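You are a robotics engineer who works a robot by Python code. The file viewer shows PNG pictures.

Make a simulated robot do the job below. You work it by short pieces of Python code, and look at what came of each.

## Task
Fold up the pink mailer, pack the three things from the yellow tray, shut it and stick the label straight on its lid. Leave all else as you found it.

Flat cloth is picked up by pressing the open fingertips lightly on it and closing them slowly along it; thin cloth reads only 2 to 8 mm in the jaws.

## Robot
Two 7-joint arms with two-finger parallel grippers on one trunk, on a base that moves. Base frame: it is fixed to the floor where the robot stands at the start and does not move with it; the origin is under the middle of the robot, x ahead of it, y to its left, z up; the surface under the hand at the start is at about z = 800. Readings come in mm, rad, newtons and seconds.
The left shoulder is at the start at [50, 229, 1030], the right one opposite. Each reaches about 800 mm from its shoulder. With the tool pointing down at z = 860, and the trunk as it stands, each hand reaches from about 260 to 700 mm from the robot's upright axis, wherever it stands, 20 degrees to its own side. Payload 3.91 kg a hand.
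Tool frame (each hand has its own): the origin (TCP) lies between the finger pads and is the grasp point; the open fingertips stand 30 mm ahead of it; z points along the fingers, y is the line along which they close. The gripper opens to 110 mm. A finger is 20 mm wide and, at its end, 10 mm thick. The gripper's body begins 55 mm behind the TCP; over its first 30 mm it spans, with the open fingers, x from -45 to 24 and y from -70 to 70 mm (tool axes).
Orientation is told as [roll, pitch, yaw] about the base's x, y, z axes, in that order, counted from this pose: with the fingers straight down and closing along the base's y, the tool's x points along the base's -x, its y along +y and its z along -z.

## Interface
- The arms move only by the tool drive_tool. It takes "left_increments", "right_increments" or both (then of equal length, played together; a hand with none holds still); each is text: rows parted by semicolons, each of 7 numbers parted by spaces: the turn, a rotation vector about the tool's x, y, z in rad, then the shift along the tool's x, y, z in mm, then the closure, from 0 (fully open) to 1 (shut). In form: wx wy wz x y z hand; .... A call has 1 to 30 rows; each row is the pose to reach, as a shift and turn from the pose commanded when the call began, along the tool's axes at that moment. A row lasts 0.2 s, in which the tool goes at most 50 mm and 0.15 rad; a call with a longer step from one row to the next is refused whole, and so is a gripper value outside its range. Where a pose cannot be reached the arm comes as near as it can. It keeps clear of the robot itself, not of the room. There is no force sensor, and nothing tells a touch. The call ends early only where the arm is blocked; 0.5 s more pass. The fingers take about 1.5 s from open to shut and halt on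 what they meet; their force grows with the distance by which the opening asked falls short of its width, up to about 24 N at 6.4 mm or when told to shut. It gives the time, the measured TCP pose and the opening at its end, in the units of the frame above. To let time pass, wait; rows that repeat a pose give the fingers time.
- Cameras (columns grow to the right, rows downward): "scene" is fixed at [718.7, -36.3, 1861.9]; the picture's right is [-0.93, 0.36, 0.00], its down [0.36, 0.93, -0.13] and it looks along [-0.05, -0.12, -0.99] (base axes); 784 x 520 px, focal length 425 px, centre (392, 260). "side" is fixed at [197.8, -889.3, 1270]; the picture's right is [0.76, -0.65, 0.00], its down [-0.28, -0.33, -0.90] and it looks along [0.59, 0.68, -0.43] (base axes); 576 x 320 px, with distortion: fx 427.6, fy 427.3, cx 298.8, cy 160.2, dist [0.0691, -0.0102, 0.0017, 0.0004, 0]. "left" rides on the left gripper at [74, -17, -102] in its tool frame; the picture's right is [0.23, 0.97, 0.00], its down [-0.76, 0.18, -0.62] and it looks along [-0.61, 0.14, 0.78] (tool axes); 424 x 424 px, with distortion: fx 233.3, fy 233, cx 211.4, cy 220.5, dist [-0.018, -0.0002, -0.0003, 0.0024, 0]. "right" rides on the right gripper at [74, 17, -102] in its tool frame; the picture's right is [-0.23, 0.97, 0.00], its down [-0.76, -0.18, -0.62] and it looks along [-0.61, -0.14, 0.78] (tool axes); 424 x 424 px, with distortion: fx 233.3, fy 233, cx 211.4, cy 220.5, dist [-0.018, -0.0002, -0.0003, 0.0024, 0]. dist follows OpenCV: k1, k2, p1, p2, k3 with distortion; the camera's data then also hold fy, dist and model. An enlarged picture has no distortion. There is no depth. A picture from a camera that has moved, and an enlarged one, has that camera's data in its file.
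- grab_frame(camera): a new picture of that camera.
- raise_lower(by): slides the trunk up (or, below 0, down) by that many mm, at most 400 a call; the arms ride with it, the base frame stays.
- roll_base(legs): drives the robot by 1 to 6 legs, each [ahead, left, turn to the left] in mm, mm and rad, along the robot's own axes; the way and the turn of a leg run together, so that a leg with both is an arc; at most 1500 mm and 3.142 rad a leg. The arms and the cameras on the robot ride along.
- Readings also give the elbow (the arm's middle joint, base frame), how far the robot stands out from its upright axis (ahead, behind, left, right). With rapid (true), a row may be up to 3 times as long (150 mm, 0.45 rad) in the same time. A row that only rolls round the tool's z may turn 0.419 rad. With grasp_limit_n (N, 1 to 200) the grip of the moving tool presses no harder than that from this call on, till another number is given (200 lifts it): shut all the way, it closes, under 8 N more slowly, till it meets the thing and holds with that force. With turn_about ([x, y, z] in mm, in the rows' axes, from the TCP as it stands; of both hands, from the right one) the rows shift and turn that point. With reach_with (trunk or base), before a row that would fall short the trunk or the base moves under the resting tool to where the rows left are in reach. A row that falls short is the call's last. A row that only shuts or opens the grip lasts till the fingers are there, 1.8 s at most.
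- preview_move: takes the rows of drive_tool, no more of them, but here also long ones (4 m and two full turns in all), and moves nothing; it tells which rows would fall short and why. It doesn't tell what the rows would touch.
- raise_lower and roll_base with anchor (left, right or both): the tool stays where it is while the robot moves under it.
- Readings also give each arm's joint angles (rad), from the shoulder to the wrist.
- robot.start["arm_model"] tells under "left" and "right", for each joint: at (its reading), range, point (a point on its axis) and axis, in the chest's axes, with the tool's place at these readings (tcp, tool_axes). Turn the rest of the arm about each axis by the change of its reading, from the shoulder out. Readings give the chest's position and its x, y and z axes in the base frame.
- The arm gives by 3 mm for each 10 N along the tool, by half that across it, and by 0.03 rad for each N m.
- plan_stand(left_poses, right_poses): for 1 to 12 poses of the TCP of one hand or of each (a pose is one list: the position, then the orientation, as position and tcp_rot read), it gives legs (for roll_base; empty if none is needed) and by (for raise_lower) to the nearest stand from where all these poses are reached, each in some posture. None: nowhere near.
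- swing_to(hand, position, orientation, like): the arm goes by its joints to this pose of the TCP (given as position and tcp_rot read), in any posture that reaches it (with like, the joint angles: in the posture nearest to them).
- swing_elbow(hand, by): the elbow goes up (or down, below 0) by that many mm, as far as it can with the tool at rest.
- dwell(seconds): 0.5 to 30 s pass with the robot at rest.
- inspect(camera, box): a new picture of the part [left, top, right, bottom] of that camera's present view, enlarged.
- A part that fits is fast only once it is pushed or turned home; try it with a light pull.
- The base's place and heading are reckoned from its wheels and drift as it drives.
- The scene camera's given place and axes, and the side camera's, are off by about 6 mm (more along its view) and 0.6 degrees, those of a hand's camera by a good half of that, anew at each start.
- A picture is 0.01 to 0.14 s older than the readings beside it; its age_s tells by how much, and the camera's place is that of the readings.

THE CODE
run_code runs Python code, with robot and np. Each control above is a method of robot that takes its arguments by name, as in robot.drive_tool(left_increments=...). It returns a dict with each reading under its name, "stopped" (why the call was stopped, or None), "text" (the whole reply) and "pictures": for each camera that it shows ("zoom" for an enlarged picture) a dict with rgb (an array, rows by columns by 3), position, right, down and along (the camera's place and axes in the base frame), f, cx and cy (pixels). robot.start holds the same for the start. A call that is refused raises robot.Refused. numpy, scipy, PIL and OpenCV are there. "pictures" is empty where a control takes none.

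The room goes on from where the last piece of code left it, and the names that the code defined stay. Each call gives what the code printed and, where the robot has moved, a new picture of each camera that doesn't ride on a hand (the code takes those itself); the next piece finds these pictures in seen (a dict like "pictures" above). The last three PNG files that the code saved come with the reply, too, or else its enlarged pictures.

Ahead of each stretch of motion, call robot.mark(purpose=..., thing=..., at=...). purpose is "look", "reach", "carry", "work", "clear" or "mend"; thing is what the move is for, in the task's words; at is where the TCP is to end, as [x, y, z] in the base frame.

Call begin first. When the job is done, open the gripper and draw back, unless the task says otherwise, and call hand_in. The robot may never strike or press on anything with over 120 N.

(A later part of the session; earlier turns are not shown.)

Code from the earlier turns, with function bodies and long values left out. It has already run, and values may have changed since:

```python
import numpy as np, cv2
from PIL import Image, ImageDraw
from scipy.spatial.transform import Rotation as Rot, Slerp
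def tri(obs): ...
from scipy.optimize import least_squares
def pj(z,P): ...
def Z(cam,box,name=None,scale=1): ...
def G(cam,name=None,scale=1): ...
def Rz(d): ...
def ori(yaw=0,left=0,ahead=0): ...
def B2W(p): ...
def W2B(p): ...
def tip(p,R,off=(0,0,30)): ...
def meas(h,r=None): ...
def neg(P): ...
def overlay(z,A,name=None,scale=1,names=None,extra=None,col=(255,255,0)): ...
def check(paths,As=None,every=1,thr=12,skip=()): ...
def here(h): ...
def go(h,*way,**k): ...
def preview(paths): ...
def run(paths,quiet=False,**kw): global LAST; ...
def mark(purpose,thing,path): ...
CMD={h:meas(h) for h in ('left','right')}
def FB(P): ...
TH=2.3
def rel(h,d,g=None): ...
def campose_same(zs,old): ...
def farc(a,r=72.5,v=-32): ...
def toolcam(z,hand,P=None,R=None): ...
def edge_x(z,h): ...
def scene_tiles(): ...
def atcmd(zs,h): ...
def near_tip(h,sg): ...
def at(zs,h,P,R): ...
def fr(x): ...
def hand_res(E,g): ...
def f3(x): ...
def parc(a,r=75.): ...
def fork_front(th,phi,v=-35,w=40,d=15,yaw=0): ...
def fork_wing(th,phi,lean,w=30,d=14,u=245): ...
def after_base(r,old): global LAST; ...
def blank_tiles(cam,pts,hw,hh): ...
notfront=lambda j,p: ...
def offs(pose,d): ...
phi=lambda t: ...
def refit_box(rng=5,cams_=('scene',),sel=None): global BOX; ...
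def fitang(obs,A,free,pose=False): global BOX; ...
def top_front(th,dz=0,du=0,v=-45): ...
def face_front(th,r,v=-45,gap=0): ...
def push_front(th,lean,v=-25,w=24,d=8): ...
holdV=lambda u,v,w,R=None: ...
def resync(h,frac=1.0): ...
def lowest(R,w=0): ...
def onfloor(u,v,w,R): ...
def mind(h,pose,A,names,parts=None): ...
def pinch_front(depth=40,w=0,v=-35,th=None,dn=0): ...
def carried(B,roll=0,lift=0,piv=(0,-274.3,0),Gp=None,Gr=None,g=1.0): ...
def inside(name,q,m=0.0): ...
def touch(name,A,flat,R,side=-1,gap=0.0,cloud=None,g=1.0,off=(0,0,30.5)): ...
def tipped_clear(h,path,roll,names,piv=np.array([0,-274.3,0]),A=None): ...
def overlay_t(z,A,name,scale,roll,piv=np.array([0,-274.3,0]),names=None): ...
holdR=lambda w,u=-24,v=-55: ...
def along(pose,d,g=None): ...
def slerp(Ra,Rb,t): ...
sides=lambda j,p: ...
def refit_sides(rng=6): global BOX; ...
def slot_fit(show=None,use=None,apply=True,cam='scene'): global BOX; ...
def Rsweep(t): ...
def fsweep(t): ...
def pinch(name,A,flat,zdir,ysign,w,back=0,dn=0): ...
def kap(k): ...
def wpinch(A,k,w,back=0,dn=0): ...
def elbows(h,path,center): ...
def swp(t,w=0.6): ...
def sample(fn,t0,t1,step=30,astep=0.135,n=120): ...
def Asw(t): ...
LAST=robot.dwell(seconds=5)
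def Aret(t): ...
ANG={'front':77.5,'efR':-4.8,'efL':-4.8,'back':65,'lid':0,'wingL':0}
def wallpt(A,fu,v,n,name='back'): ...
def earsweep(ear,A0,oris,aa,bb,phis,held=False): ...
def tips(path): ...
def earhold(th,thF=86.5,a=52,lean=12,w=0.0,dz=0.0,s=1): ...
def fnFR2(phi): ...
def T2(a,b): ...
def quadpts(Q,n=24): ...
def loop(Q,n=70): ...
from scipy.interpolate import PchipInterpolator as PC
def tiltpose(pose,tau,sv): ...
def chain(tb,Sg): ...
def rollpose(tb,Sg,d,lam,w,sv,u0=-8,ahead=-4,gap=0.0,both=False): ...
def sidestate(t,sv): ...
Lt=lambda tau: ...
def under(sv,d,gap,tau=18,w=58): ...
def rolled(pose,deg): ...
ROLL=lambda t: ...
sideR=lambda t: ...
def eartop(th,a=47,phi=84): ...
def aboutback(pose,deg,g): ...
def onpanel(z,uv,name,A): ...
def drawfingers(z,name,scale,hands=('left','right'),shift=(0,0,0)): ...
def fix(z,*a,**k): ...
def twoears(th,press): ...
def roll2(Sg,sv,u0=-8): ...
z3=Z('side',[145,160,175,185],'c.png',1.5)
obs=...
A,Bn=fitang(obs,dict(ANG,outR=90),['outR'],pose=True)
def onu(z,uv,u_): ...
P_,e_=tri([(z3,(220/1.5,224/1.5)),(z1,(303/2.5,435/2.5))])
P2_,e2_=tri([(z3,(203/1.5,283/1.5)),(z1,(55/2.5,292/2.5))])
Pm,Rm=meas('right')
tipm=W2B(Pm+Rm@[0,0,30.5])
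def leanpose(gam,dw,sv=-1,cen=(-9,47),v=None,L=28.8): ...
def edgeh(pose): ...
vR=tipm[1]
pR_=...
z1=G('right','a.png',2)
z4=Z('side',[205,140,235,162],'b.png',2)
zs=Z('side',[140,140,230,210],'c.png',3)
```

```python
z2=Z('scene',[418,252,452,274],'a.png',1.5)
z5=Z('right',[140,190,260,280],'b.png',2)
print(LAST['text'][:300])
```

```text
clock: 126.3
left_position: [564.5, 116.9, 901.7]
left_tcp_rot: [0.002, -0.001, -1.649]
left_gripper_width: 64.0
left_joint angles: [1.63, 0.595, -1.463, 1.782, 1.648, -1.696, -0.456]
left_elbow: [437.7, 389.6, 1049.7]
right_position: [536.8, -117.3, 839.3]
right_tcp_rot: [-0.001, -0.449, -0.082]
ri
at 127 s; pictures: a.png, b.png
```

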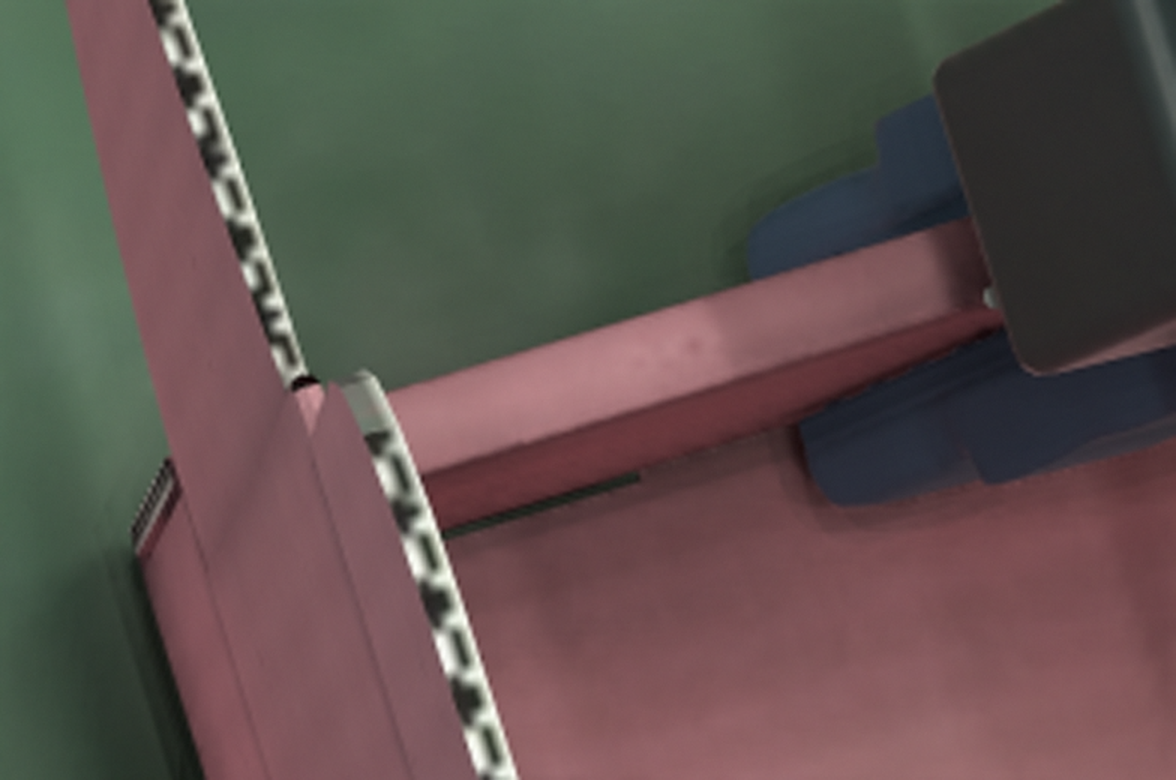

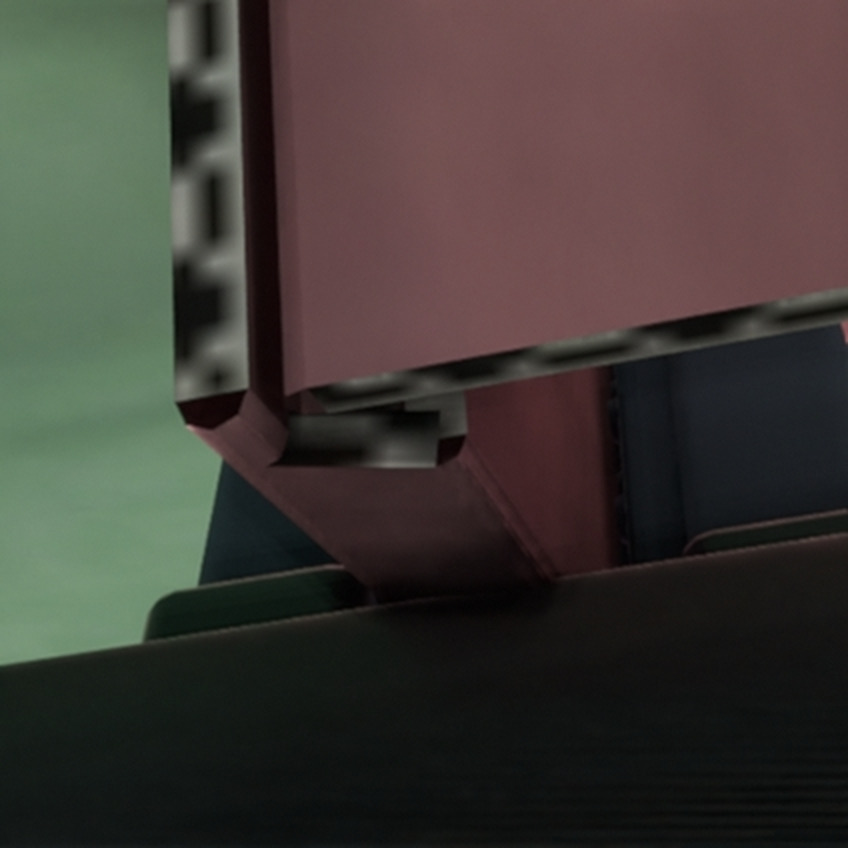

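```python
p1=[leanpose(26,-23,v=vR+0.0),leanpose(26,-23,v=vR),leanpose(26,-23,v=vR)]
run({'right':p1},grasp_limit_n=200)
print('edge',edgeh(meas('right')))
z5=Z('right',[140,190,260,280]); z2=Z('scene',[418,252,452,274]); z4=Z('side',[205,140,235,162])
p2=[leanpose(26,-13,v=vR),(*leanpose(26,-5,v=vR)[:2],1-14/110),(*leanpose(26,-4,v=vR)[:2],1-20/110),(*leanpose(26,-4,v=vR)[:2],1-20/110)]
run({'right':p2})
z5b=Z('right',[140,190,260,280]); z2b=Z('scene',[418,252,452,274]); z4b=Z('side',[205,140,235,162])
Image.fromarray(np.hstack([z5['rgb'],z5b['rgb']])).resize((1484,742),Image.LANCZOS).save('a.png')
Image.fromarray(np.hstack([z2['rgb'],z2b['rgb']])).save('b.png')
Image.fromarray(np.hstack([z4['rgb'],z4b['rgb']])).resize((1728,480),Image.LANCZOS).save('c.png')
```

```text
t 127.2 chest [119.3, -0.1, 1033.1]
left tip [ -1.5 117.1  71.9] meas-cmd [-1.  -0.7  5. ] [-0.001 -0.004  0.004] w 64.0 q [1.63, 0.6, -1.46, 1.78, 1.65, -1.7, -0.46]
right tip [   3.4 -118.5   12. ] meas-cmd [ 0.1 -0.2 13.5] [-0.     0.006  0.003] w 9.1 q [2.09, 0.51, -2.22, 2.21, -1.9, 1.09, -1.31]
edge [ -55.1 -118.6   78.2]
t 128.3 chest [120.9, -1.4, 1031.9]
left tip [ -1.5 117.2  71.8] meas-cmd [-0.9 -0.7  4.9] [-0.001 -0.001  0.004] w 64.0 q [1.63, 0.6, -1.46, 1.78, 1.65, -1.7, -0.45]
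right tip [   4.5 -118.8   17.9] meas-cmd [ 1.3 -0.4  0.5] [-0.001  0.007 -0.004] w 20.3 q [2.11, 0.51, -2.2, 2.21, -1.87, 1.1, -1.31]
at 128 s; pictures: scene, side, a.png, b.png, c.png
```

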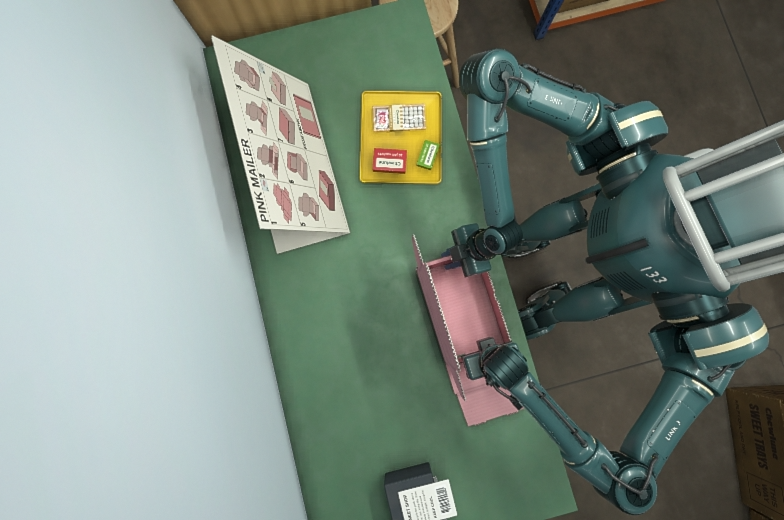

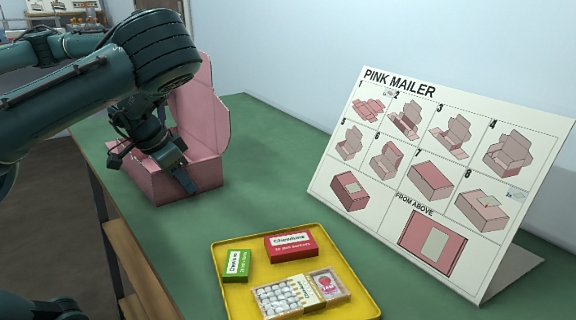

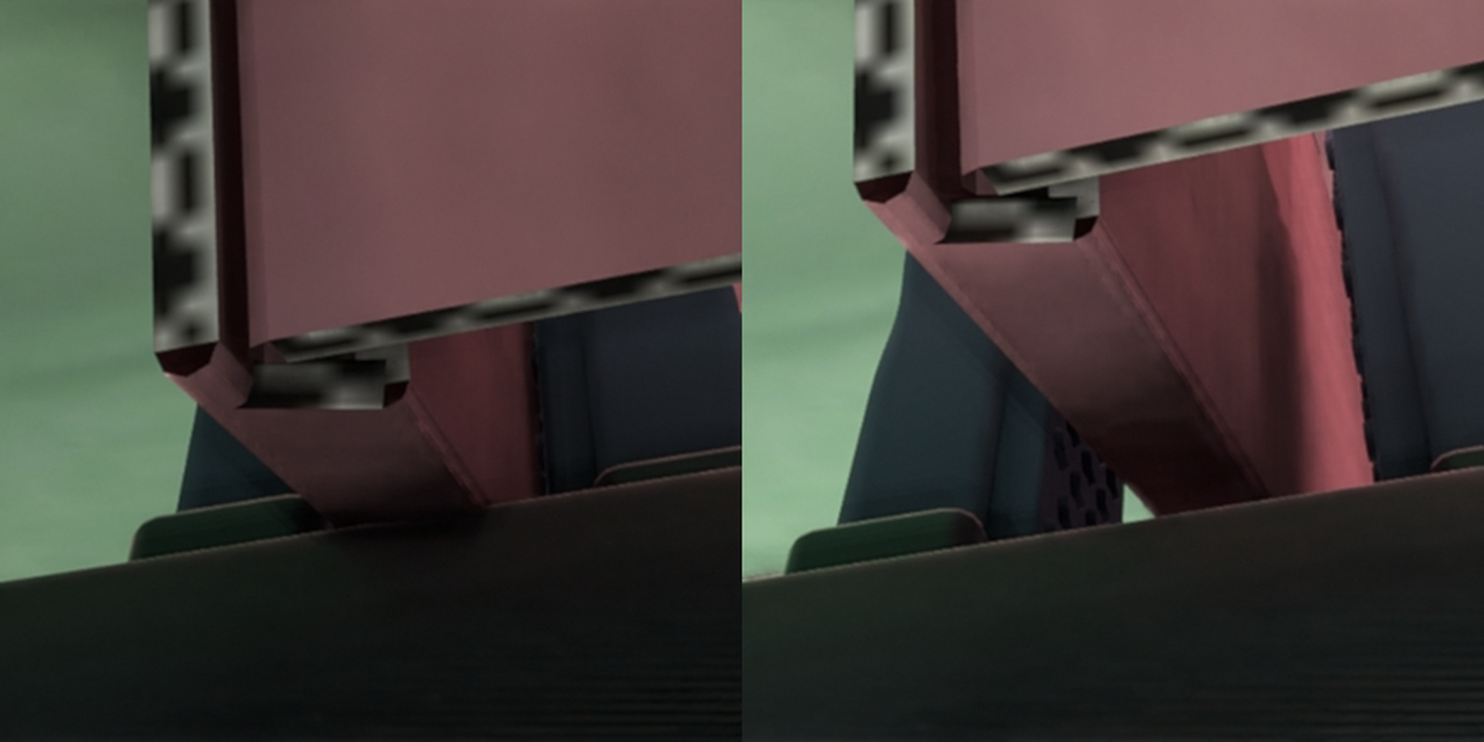

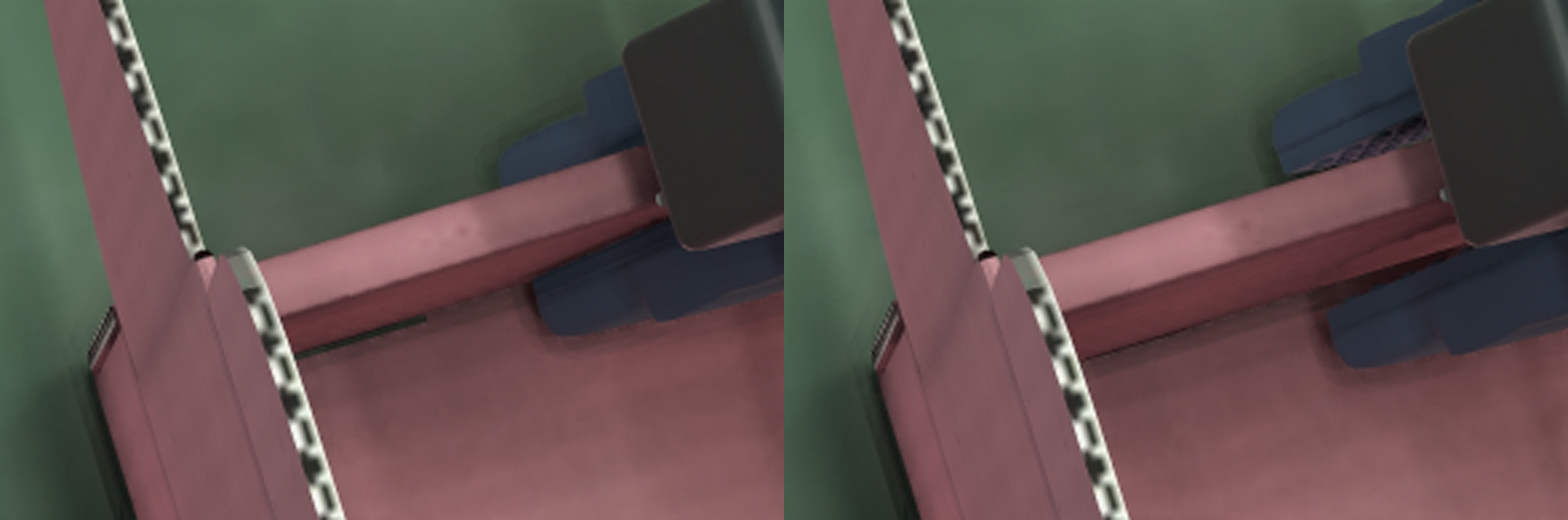

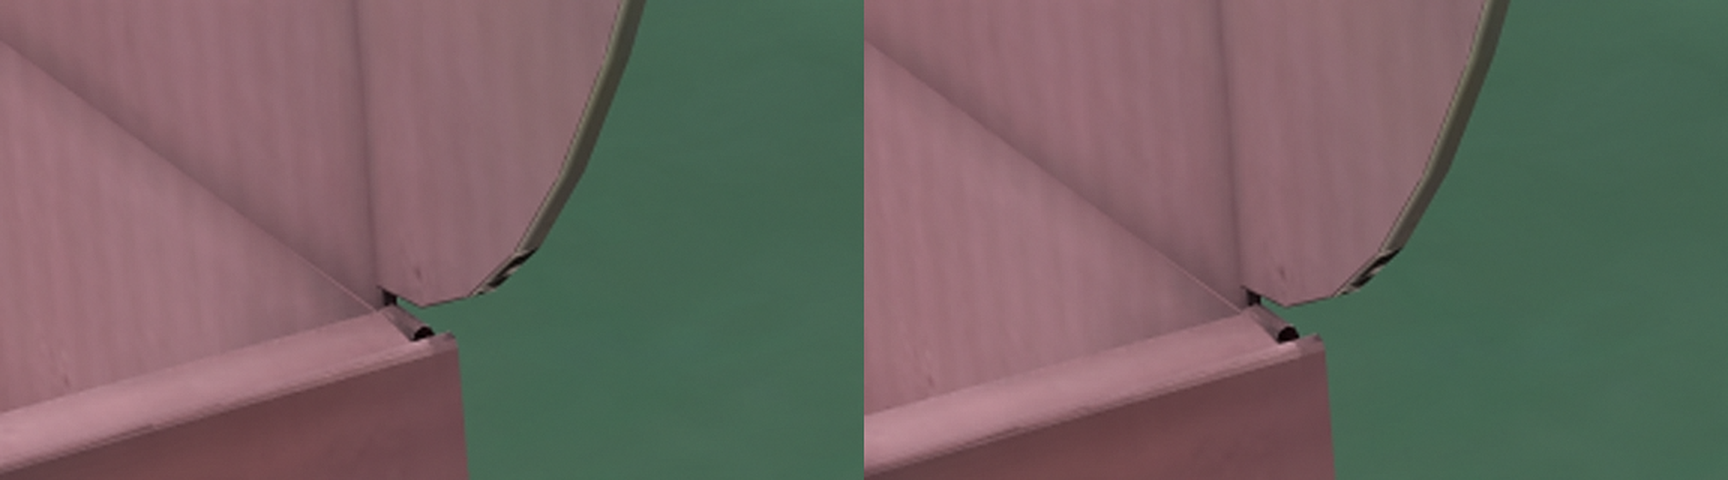

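```python
ANG.update(outR=90,topR=82,inR=97,efL=86,ebL=85)
zc2=Z('scene',[400,330,540,430]); overlay(zc2,ANG,'a.png',2)
zc3=Z('scene',[400,225,520,305]); overlay(zc3,ANG,'b.png',2)
zs=Z('side',[100,130,240,215]); overlay(zs,ANG,'c.png',3)
```

```text
at 128 s; pictures: a.png, b.png, c.png
```

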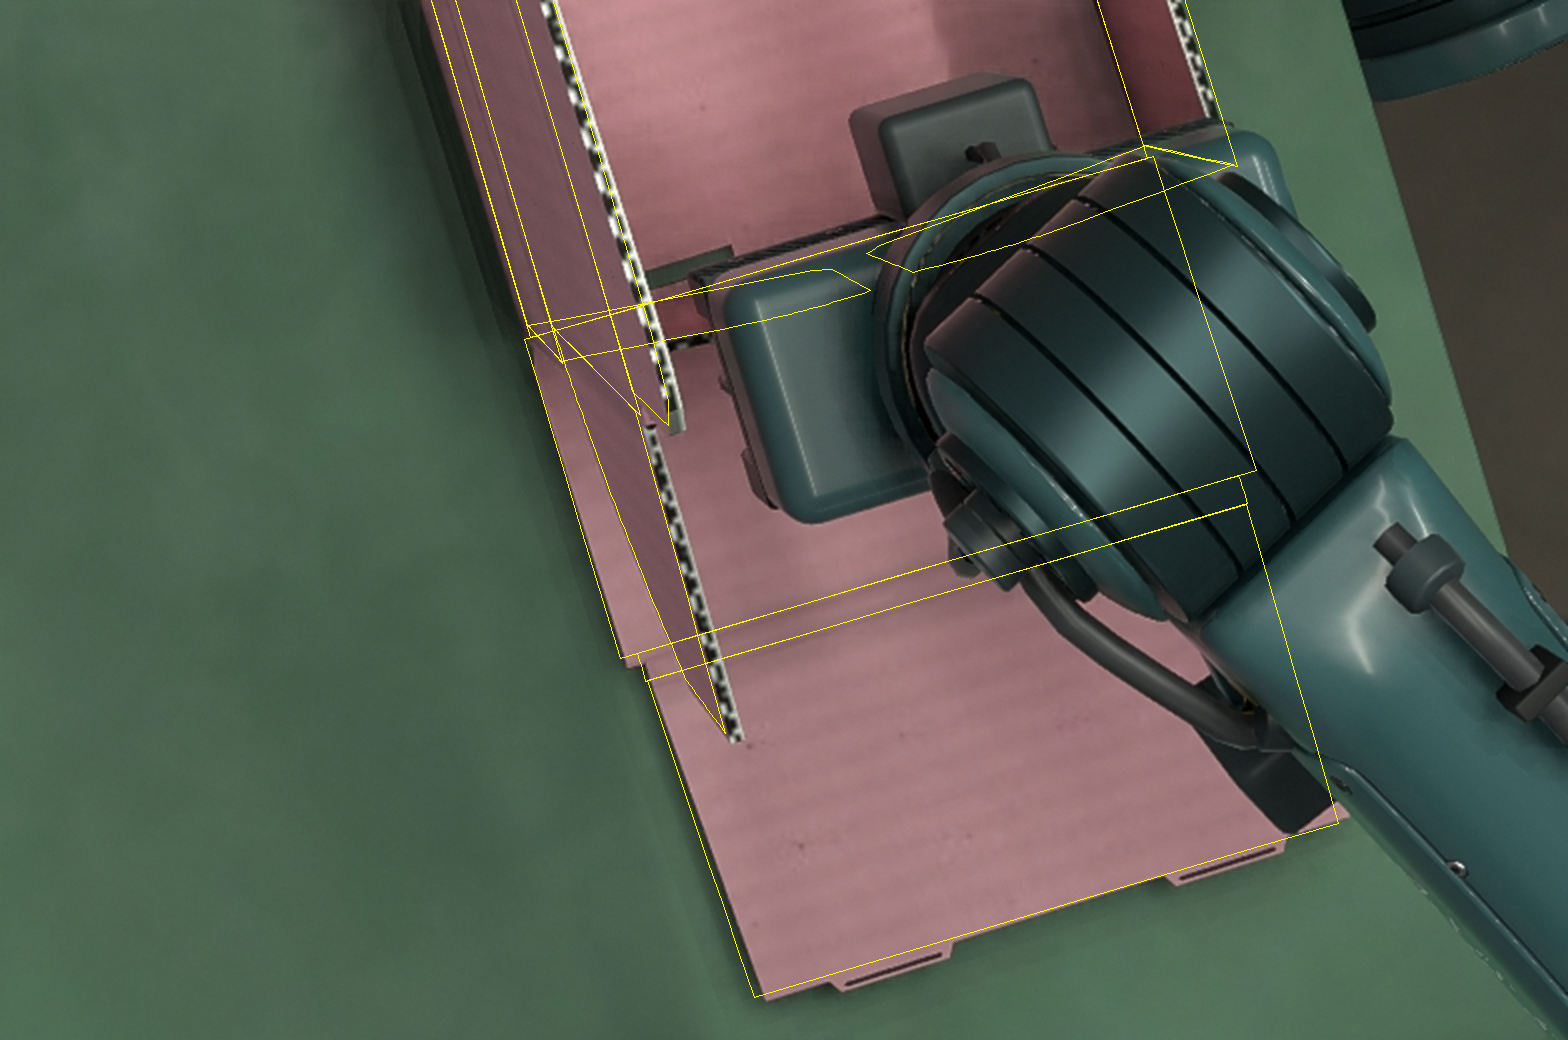

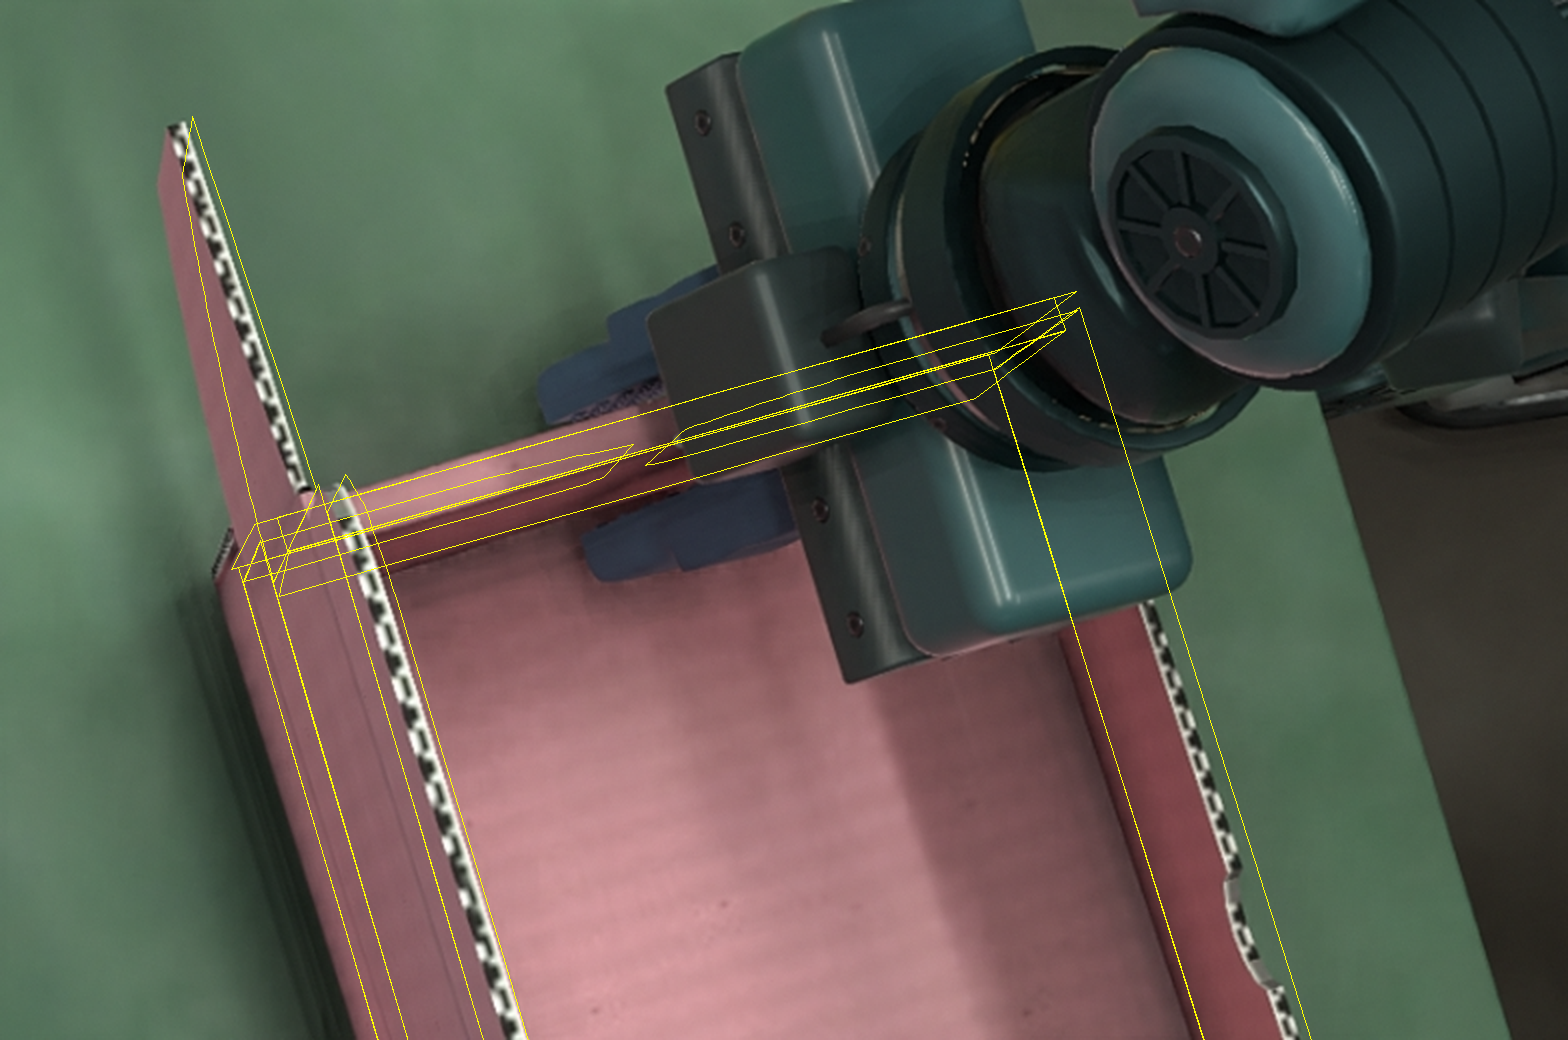

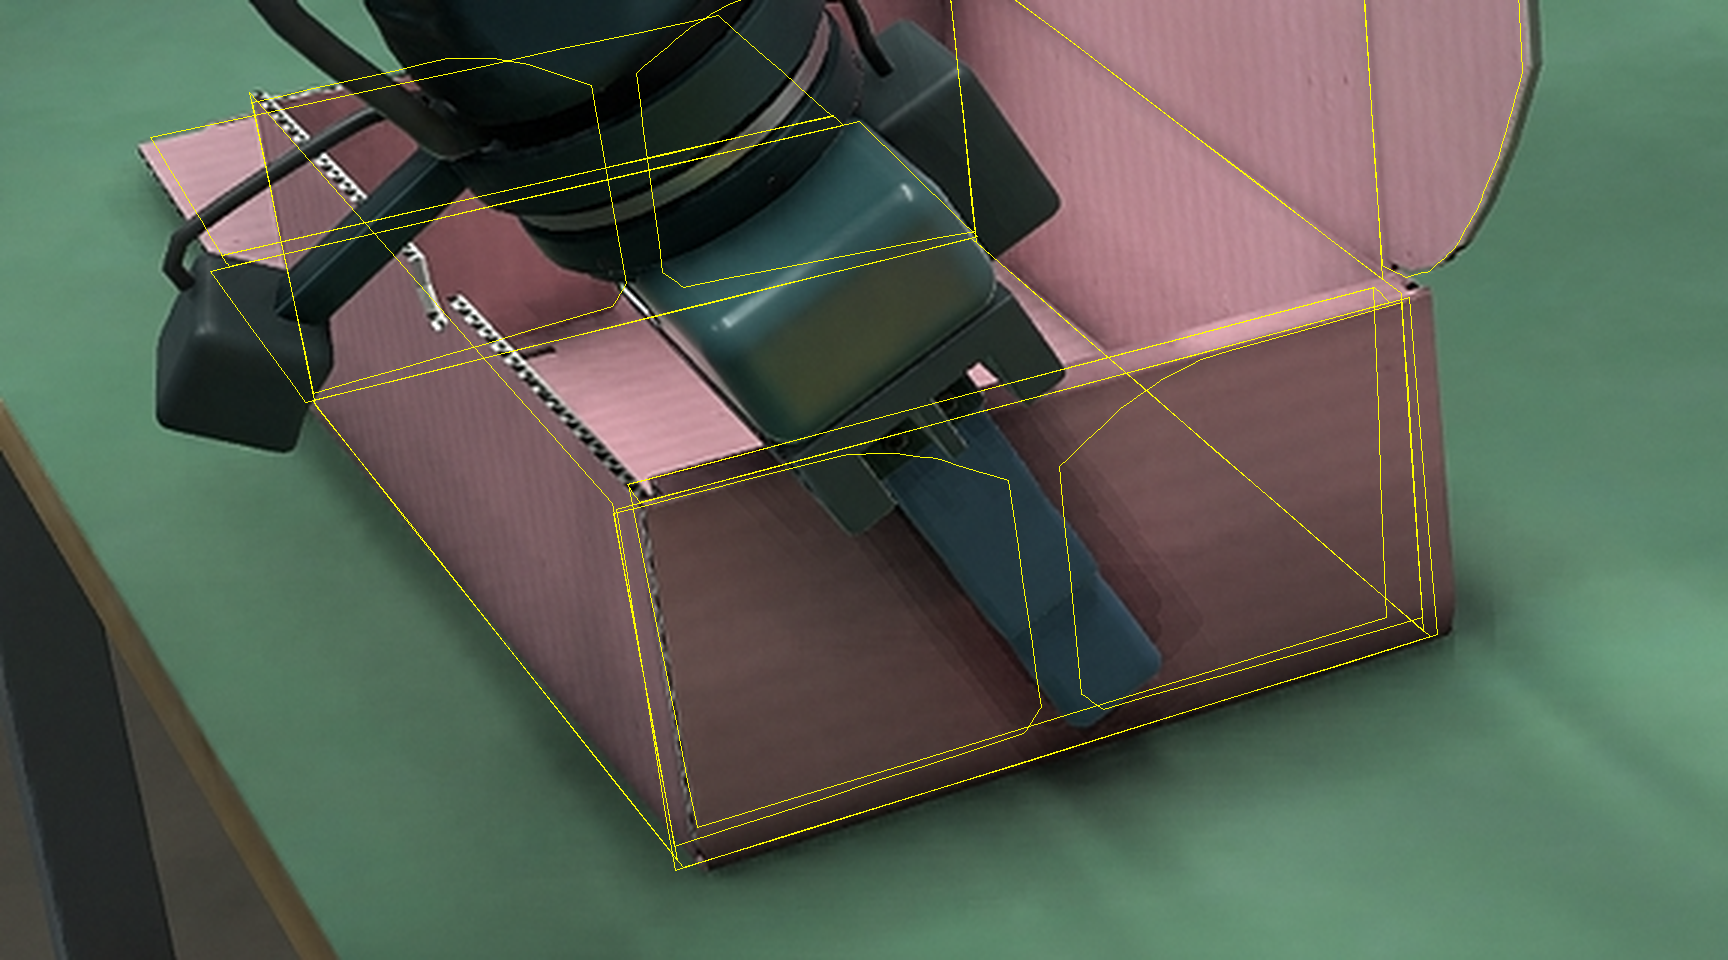

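```python
obs=[(zc2,(765/2,1000/2),'inL',(70.3,274.3)),(zc2,(1349/2,818/2),'inL',(-70.3,274.3)),(zc2,(626/2,668/2),'outL',(77.5,194.8)),(zc2,(737/2,740/2),'wingL',(269.3,174.3)),
     (zc3,(177/2,126/2),'wingR',(269.3,-174.3)),(zc3,(216/2,578/2),'outR',(77.5,-120)),
     (zs,(703/3,863/3),'outR',(-77.5,-120)),(zs,(1452/3,628/3),'outR',(77.5,-120)),(zs,(642/3,502/3),'outR',(-77.5,-194.8)),(zs,(1429/3,292/3),'outR',(77.5,-194.8)),(zs,(140/3,146/3),'inL',(-70.3,274.3)),(zs,(255/3,95/3),'front',(-150.7,117))]
A,Bn=fitang(obs,ANG,['outL','outR','front','back'],pose=True); ANG=A; BOX=Bn
print('R tip',W2B(meas('right')[0]+meas('right')[1]@[0,0,30.5]).round(1), 'R axes',(Rz(-BOX[2])@CMD['right'][1]).round(3).tolist())
def rollpose3(tb,Sg,d,lam,w,sv,u0,ahead,gap=0.0,both=False,roll=0.0):
    H0,H1,H2,e,n=chain(tb,Sg); R=ori(0,sv*lam,ahead); to2=lambda p:np.c_[-sv*p[:,1],p[:,2]]
    ys=1 if (to2((R@[0,1,0])[None])[0]@[1,1])>0 else -1
    def corners(w,s_): return to2(np.array([[x,s_*ys*(w/2+y),0] for x in (-9,9) for y in (0,10)])@R.T)
    def place(w):
        C=corners(w,1); dn=C@n; wt=np.exp(-(dn-dn.min())/2.0); m=(wt[:,None]*C).sum(0)/wt.sum()
        return H2+(d-m@e)*e+(TH/2+gap-dn.min())*n
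    if both:
        no=np.array([-np.sin(np.radians(tb)),-np.cos(np.radians(tb))])
        for _ in range(40): w-=(((place(w)+corners(w,-1)-H0)@no).min()-TH/2)*0.7
    T=place(w)
    return rolled((*tip((u0,sv*(120-T[0]),T[1]),R,(0,0,30.5)),1-w/110),roll),T,w
#            t  tb   Sg  d  lam  w  tau ahead u0 roll
KL=np.array([[0,3,0,36,78,58,16,-4,-8,0],[1,29,5,36,70,58,8,-4,-8,0],[2,55,15,35,62,58,0,-4,-8,0],[3,75,30,35,59,58,0,-6,-6,0],[4,89.5,52,36,53,54,0,-10,-4,0],[5,89.5,90,38,30,50,0,-18,0,0],[6,89.5,115,43,13,47,0,-23,4,0],[7,89.5,137,49,2.5,42,0,-26,7,0],[8,89.5,165,57,0,23,0,-26,8,0],[9,89.7,180,58,0,8.8,0,-26,8,0]],float)
KLI=PC(KL[:,0],KL[:,1:],axis=0); PIVV,PIVW=121.2,0.0
def leftstate(t):
    tb,Sg,d,lam,w,tau,ah,u0,ro=KLI(t); p,T,w=rollpose3(tb,Sg,d,lam,w,1,u0,ah,both=t>=4,roll=ro)
    return tiltpose(p,tau,1),{'outL':tb,'topL':Sg/2,'inL':Sg/2},tau,w
for t in np.arange(0,9.1,0.5):
    p,A_,tau,w=leftstate(t); c1=W2B(p[0]+p[1]@[0,w/2,30.5]); print(t,round(w,1),W2B(p[0]+p[1]@[0,0,30.5]).round(0),'outer tip',c1.round(0),'edge',edgeh(p)[[0,2]])
```

```text
{'outL': np.float64(3.0), 'outR': np.float64(89.5), 'front': np.float64(89.4), 'back': np.float64(89.5)} [558.3   0.   -3.9] res px [-0.2 -0.1 -1.5 -0.7 -0.2 -2.6  0.6 -1.5 -0.3  2.1 -0.8  2.1 -1.8  0.9 -0.3 -0.4 -0.3  1.6 -1.1 -0.2  0.7 -1.5 -0.1 -0.5]
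R tip [   0.8 -119.1   17.5] R axes [[-0.899, 0.015, 0.438], [0.014, 1.0, -0.007], [-0.438, 0.0, -0.899]]
0.0 58.0 [ -8. 240.  70.] outer tip [ -6. 254.  44.] edge [-33.2 108.2]
0.5 58.0 [ -8. 237.  72.] outer tip [ -6. 250.  46.] edge [-33.6 110.1]
1.0 58.0 [ -8. 228.  72.] outer tip [ -6. 242.  47.] edge [-34.  110.7]
1.5 58.0 [ -8. 216.  66.] outer tip [ -6. 229.  40.] edge [-34.4 103.3]
2.0 58.0 [ -8. 198.  66.] outer tip [ -6. 211.  41.] edge [-34.7 104.7]
2.5 58.0 [ -7. 174.  77.] outer tip [ -5. 189.  52.] edge [-34.6 117.4]
3.0 58.0 [ -6. 151.  83.] outer tip [ -3. 166.  58.] edge [-34.5 124.1]
3.5 56.5 [ -5. 126.  85.] outer tip [ -2. 141.  62.] edge [-35.1 128.4]
4.0 48.6 [ -4. 107.  86.] outer tip [ -1. 122.  67.] edge [-36.6 132.4]
4.5 51.3 [ -2. 103.  80.] outer tip [  2. 122.  63.] edge [-40.5 134.8]
5.0 49.4 [ -0. 100.  73.] outer tip [  4. 122.  61.] edge [-45.7 136.1]
5.5 48.1 [ 2. 99. 68.] outer tip [  5. 122.  60.] edge [-48.8 133.8]
6.0 47.0 [ 4. 99. 61.] outer tip [  6. 122.  57.] edge [-50.6 128.8]
6.5 45.0 [ 6. 99. 55.] outer tip [  7. 122.  53.] edge [-51.9 121.7]
7.0 41.7 [  7. 101.  47.] outer tip [  7. 122.  46.] edge [-52.  112.9]
7.5 34.4 [  8. 104.  34.] outer tip [  8. 121.  34.] edge [-51.4 100.5]
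8.0 24.0 [  8. 109.  24.] outer tip [  8. 121.  24.] edge [-51.1  90.6]
8.5 15.3 [  8. 114.  20.] outer tip [  8. 121.  20.] edge [-51.1  86.4]
9.0 8.8 [  8. 117.  18.] outer tip [  8. 121.  18.] edge [-51.1  84.4]
at 128 s; pictures: none, as the robot has not moved
```

```python
BOX=[558.3,-1.4,-3.9]
KL[:,4]=[78,70,62,60,57,33,14,2.5,0,0]; KL[:,5]=[58,58,58,57,55,50,47,42,23,8.8]; KL[:,9]=[0,0,0,0,0,0,0,0,0,0]; KLI=PC(KL[:,0],KL[:,1:],axis=0)
print([round(leftstate(t)[3],1) for t in (3.5,3.99,4,4.5,5,6,7)])
def underL(d,gap,roll=0):
    p,T,_=rollpose3(3,0,d,78,58,1,-8,-4,gap=gap,roll=roll); return tiltpose(p,16,1)
outerL=underL(73+25,12)
exitL=go('left',(*tip((-3,119,90),ori(-89,1,-1)),1-66/110),(*tip((-8,150,108),ori(-70,14,-3)),1-62/110),(*tip((-8,235,104),ori(-30,42,-4)),1-58/110),outerL,step=36,astep=0.14)
insL=[underL(68,15),underL(42,13)]
ttL=[0.45,0.95,1.45,1.95,2.4,2.85,3.25,3.65,4.0]; scL=[leftstate(t)[0] for t in ttL]
tt2=[4.25,4.5,4.75,5.0,5.35,5.75,6.2,6.7,7.2,7.6,8.0,8.5,9.0]; roL=[leftstate(t)[0] for t in tt2]
AW=dict(ANG,front=86,back=86)
tips(exitL); print(len(exitL))
check({'left':exitL},[ANG]*len(exitL),thr=25,skip=('right',))
check({'left':insL+scL+roL},[AW]*2+[dict(AW,efL=90,ebL=90,**leftstate(t)[1]) for t in ttL+tt2],thr=25,skip=('right',))
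elbows('left',exitL+insL+scL+roL,0)
print([round(Rot.from_matrix(a[1]@b[1].T).magnitude(),3) for a,b in zip([scL[-1]]+roL,roL)])
vR=-117.6
RH0=(*tip((0.5,vR,16),ori(0,0,-26),(0,0,30.5)),1.0)
Rt=lambda tau:offs(tiltpose(RH0,tau,1),[0,0,-5])
check({'right':[Rt(0),Rt(16)]},thr=25,skip=('left',))
preview({'left':exitL+insL+scL[:8],'right':[Rt(0)]*len(exitL)+[Rt(a) for a in (5,10,16,16,16,12,6,0,0,0)]})
```

```text
[np.float64(56.2), np.float64(55.0), np.float64(54.4), np.float64(55.7), np.float64(51.2), np.float64(47.2), np.float64(41.7)]
[[-3, 119, 90], [-5, 122, 98], [-6, 132, 104], [-8, 145, 107], [-9, 156, 108], [-10, 169, 108], [-10, 183, 108], [-10, 197, 107], [-9, 212, 106], [-9, 227, 105], [-8, 241, 103], [-9, 255, 100], [-9, 268, 95], [-9, 281, 89], [-8, 293, 84], [-8, 303, 79]]
16
reach {'left': (np.float64(0.3), 'j6', 0)}
close: {'left fing ebL': (16.8, 0), 'left fing efL': (15.2, 0), 'left body lid': (18.6, 0), 'left body tuck': (20.0, 0), 'left body wingL': (18.8, 1)}
reach {'left': (np.float64(0.32), 'j5', 0)}
close: {'left fing table': (14.1, 23), 'left fing floor': (11.8, 23), 'left fing ebL': (3.2, 23), 'left fing efL': (3.2, 23), 'left fing outL': (-0.4, 21), 'left fing topL': (-0.4, 21), 'left fing inL': (-1.1, 4), 'left body efL': (3.9, 23), 'left body outL': (0.3, 23), 'left body topL': (0.3, 23), 'left body inL': (0.7, 23)}
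0 [[434, 390, 1058], [415, 418, 1054], [385, 453, 1043], [355, 478, 1031], [322, 499, 1022], [296, 512, 1016], [287, 515, 1009], [282, 516, 1003], [283, 515, 996], [287, 513, 995], [290, 512, 993], [300, 507, 994], [316, 500, 995], [330, 492, 996], [338, 489, 1013], [356, 477, 1036], [386, 451, 1058], [415, 415, 1073], [423, 405, 1069], [421, 410, 1063]] [ 1.71  0.7  -1.78  2.15  1.14 -1.34  1.46]
[0.068, 0.12, 0.137, 0.118, 0.133, 0.138, 0.124, 0.116, 0.052, 0.021, 0.008, 0.0, 0.0]
reach {'right': (np.float64(0.22), 'j4', 1)}
close: {'right fing table': (4.8, 1), 'right fing floor': (4.8, 0), 'right fing ebR': (-1.0, 1), 'right fing efR': (-1.1, 1), 'right fing outR': (-1.1, 1), 'right fing topR': (-1.0, 0), 'right fing inR': (-1.1, 0), 'right body front': (15.9, 0), 'right body efR': (-0.3, 0), 'right body outR': (-0.7, 1), 'right body topR': (-0.2, 0), 'right body inR': (1.3, 0)}
every row is in reach
at 128 s; pictures: scene, side
```

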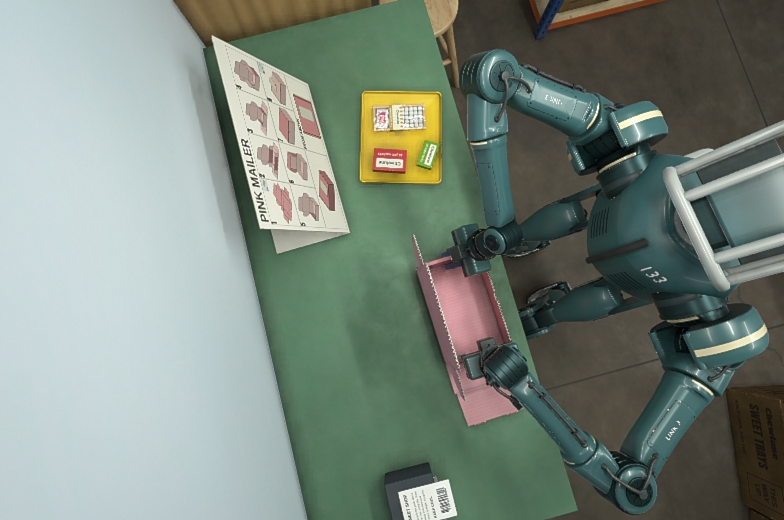

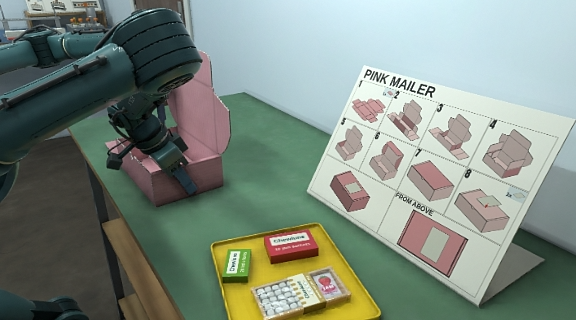

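```python
RH0=(*tip((0.8,vR,14),ori(0,0,-26),(0,0,30.5)),1.0)
Rt=lambda tau:offs(tiltpose(RH0,tau,1),[0,0,-5.5])
l0=here('left'); pL_=[l0,l0,offs(l0,[0,0,5]),offs(l0,[0,-1,11])]+exitL
n=len(pL_)
pR_=[(RH0[0],RH0[1],1-8/110),RH0,RH0,Rt(0)]+[Rt(0)]*(n-6)+[Rt(a) for a in (2.5,7,12,15,16)]
mark('reach','left side panel of the pink mailer',pL_)
run({'left':pL_,'right':pR_})
PIVT=np.array([0,-PIVV,PIVW])
zc=Z('scene',[370,200,560,450]); overlay_t(zc,AW,'a.png',1.5,16,PIVT)
zs=Z('side',[70,30,300,260]); overlay_t(zs,AW,'b.png',1.5,16,PIVT)
zl=G('left'); overlay_t(zl,AW,'c.png',2,16,PIVT,names=['outL','inL','efL','ebL'])
```

```text
t 134.2 chest [119.7, -0.4, 1034.8]
left tip [ -7.7 302.   79.6] meas-cmd [ 0.2 -1.1  0.8] [ 0.    -0.004  0.003] w 58.5 q [1.23, 1.26, -1.3, 1.41, 2.56, -1.46, -0.09]
right tip [   0.2 -120.1   16.9] meas-cmd [-0.3  1.7  7.6] [-0.001  0.003  0.001] w 9.0 q [2.02, 0.79, -2.17, 2.29, -2.04, 0.91, -1.34]
at 134 s; pictures: scene, side, a.png, b.png, c.png
```

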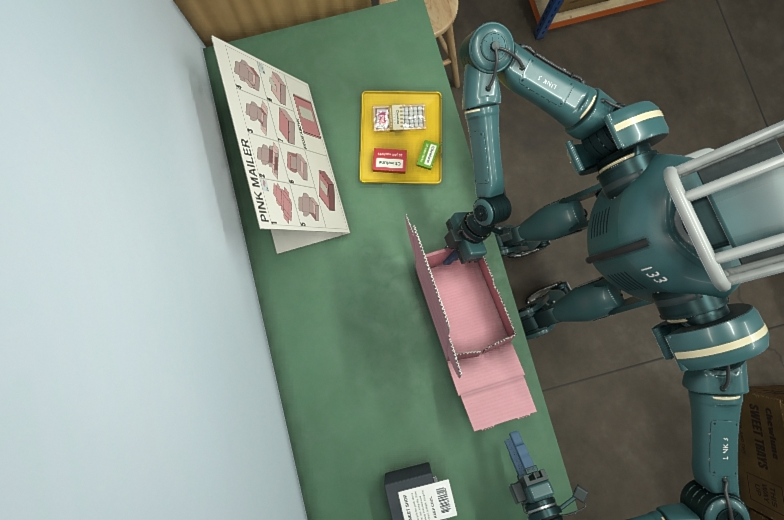

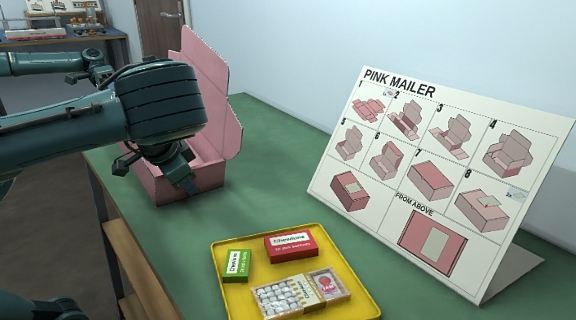

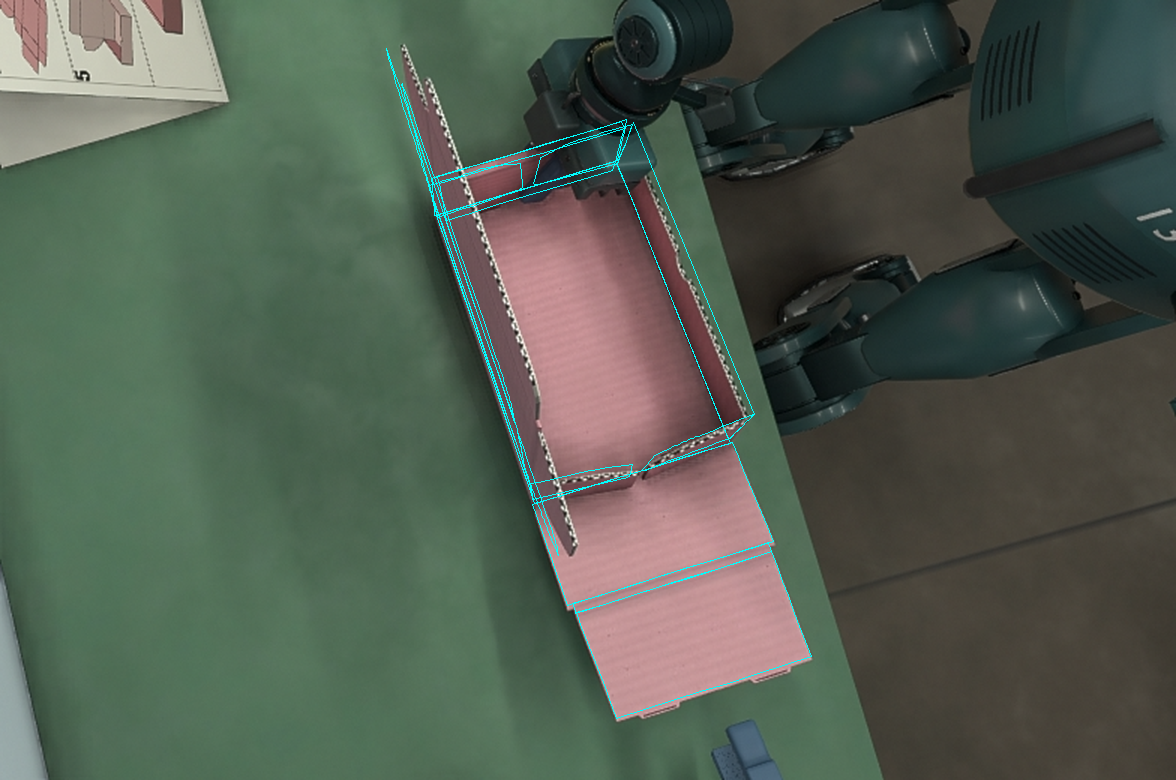

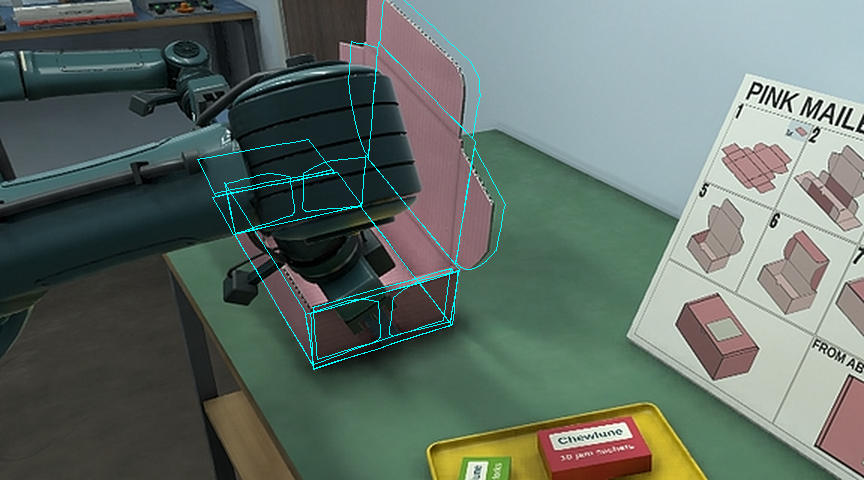

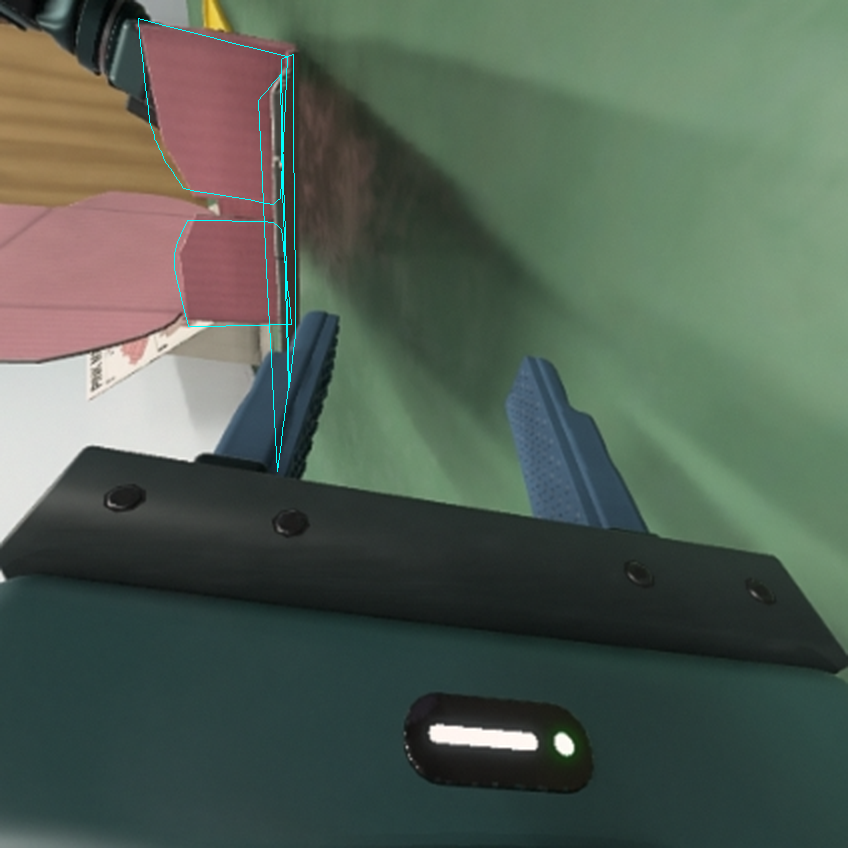

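```python
ANG.update(front=89.4,back=89.5)
insL=[underL(70,18),underL(44,16)]
pL_=insL+scL
pR_=[Rt(16)]*2+[Rt(max(0,float(KLI(t)[5]))) for t in ttL]
mark('work','left side of the pink mailer',pL_)
run({'left':pL_,'right':pR_})
A4=dict(ANG,efL=90,ebL=90,**leftstate(4)[1])
zc=Z('scene',[420,300,540,400]); overlay(zc,A4,'a.png',2)
zs=Z('side',[90,110,240,215]); overlay(zs,A4,'b.png',2)
zl=G('left'); overlay(zl,A4,'c.png',2,names=['outL','inL','topL','front'])
```

```text
t 137.2 chest [120.1, 0.2, 1036.4]
left tip [ -3.6 106.4  84.3] meas-cmd [ 0.3 -0.9  1.1] [-0.001 -0.005  0.003] w 55.4 q [1.3, 1.08, -1.34, 1.89, 2.23, -0.91, 0.36]
right tip [   1.2 -116.6   16.3] meas-cmd [0.6 0.9 7.4] [ 0.003 -0.    -0.001] w 9.0 q [2.05, 0.55, -2.16, 2.21, -1.92, 1.14, -1.34]
at 137 s; pictures: scene, side, a.png, b.png, c.png
```

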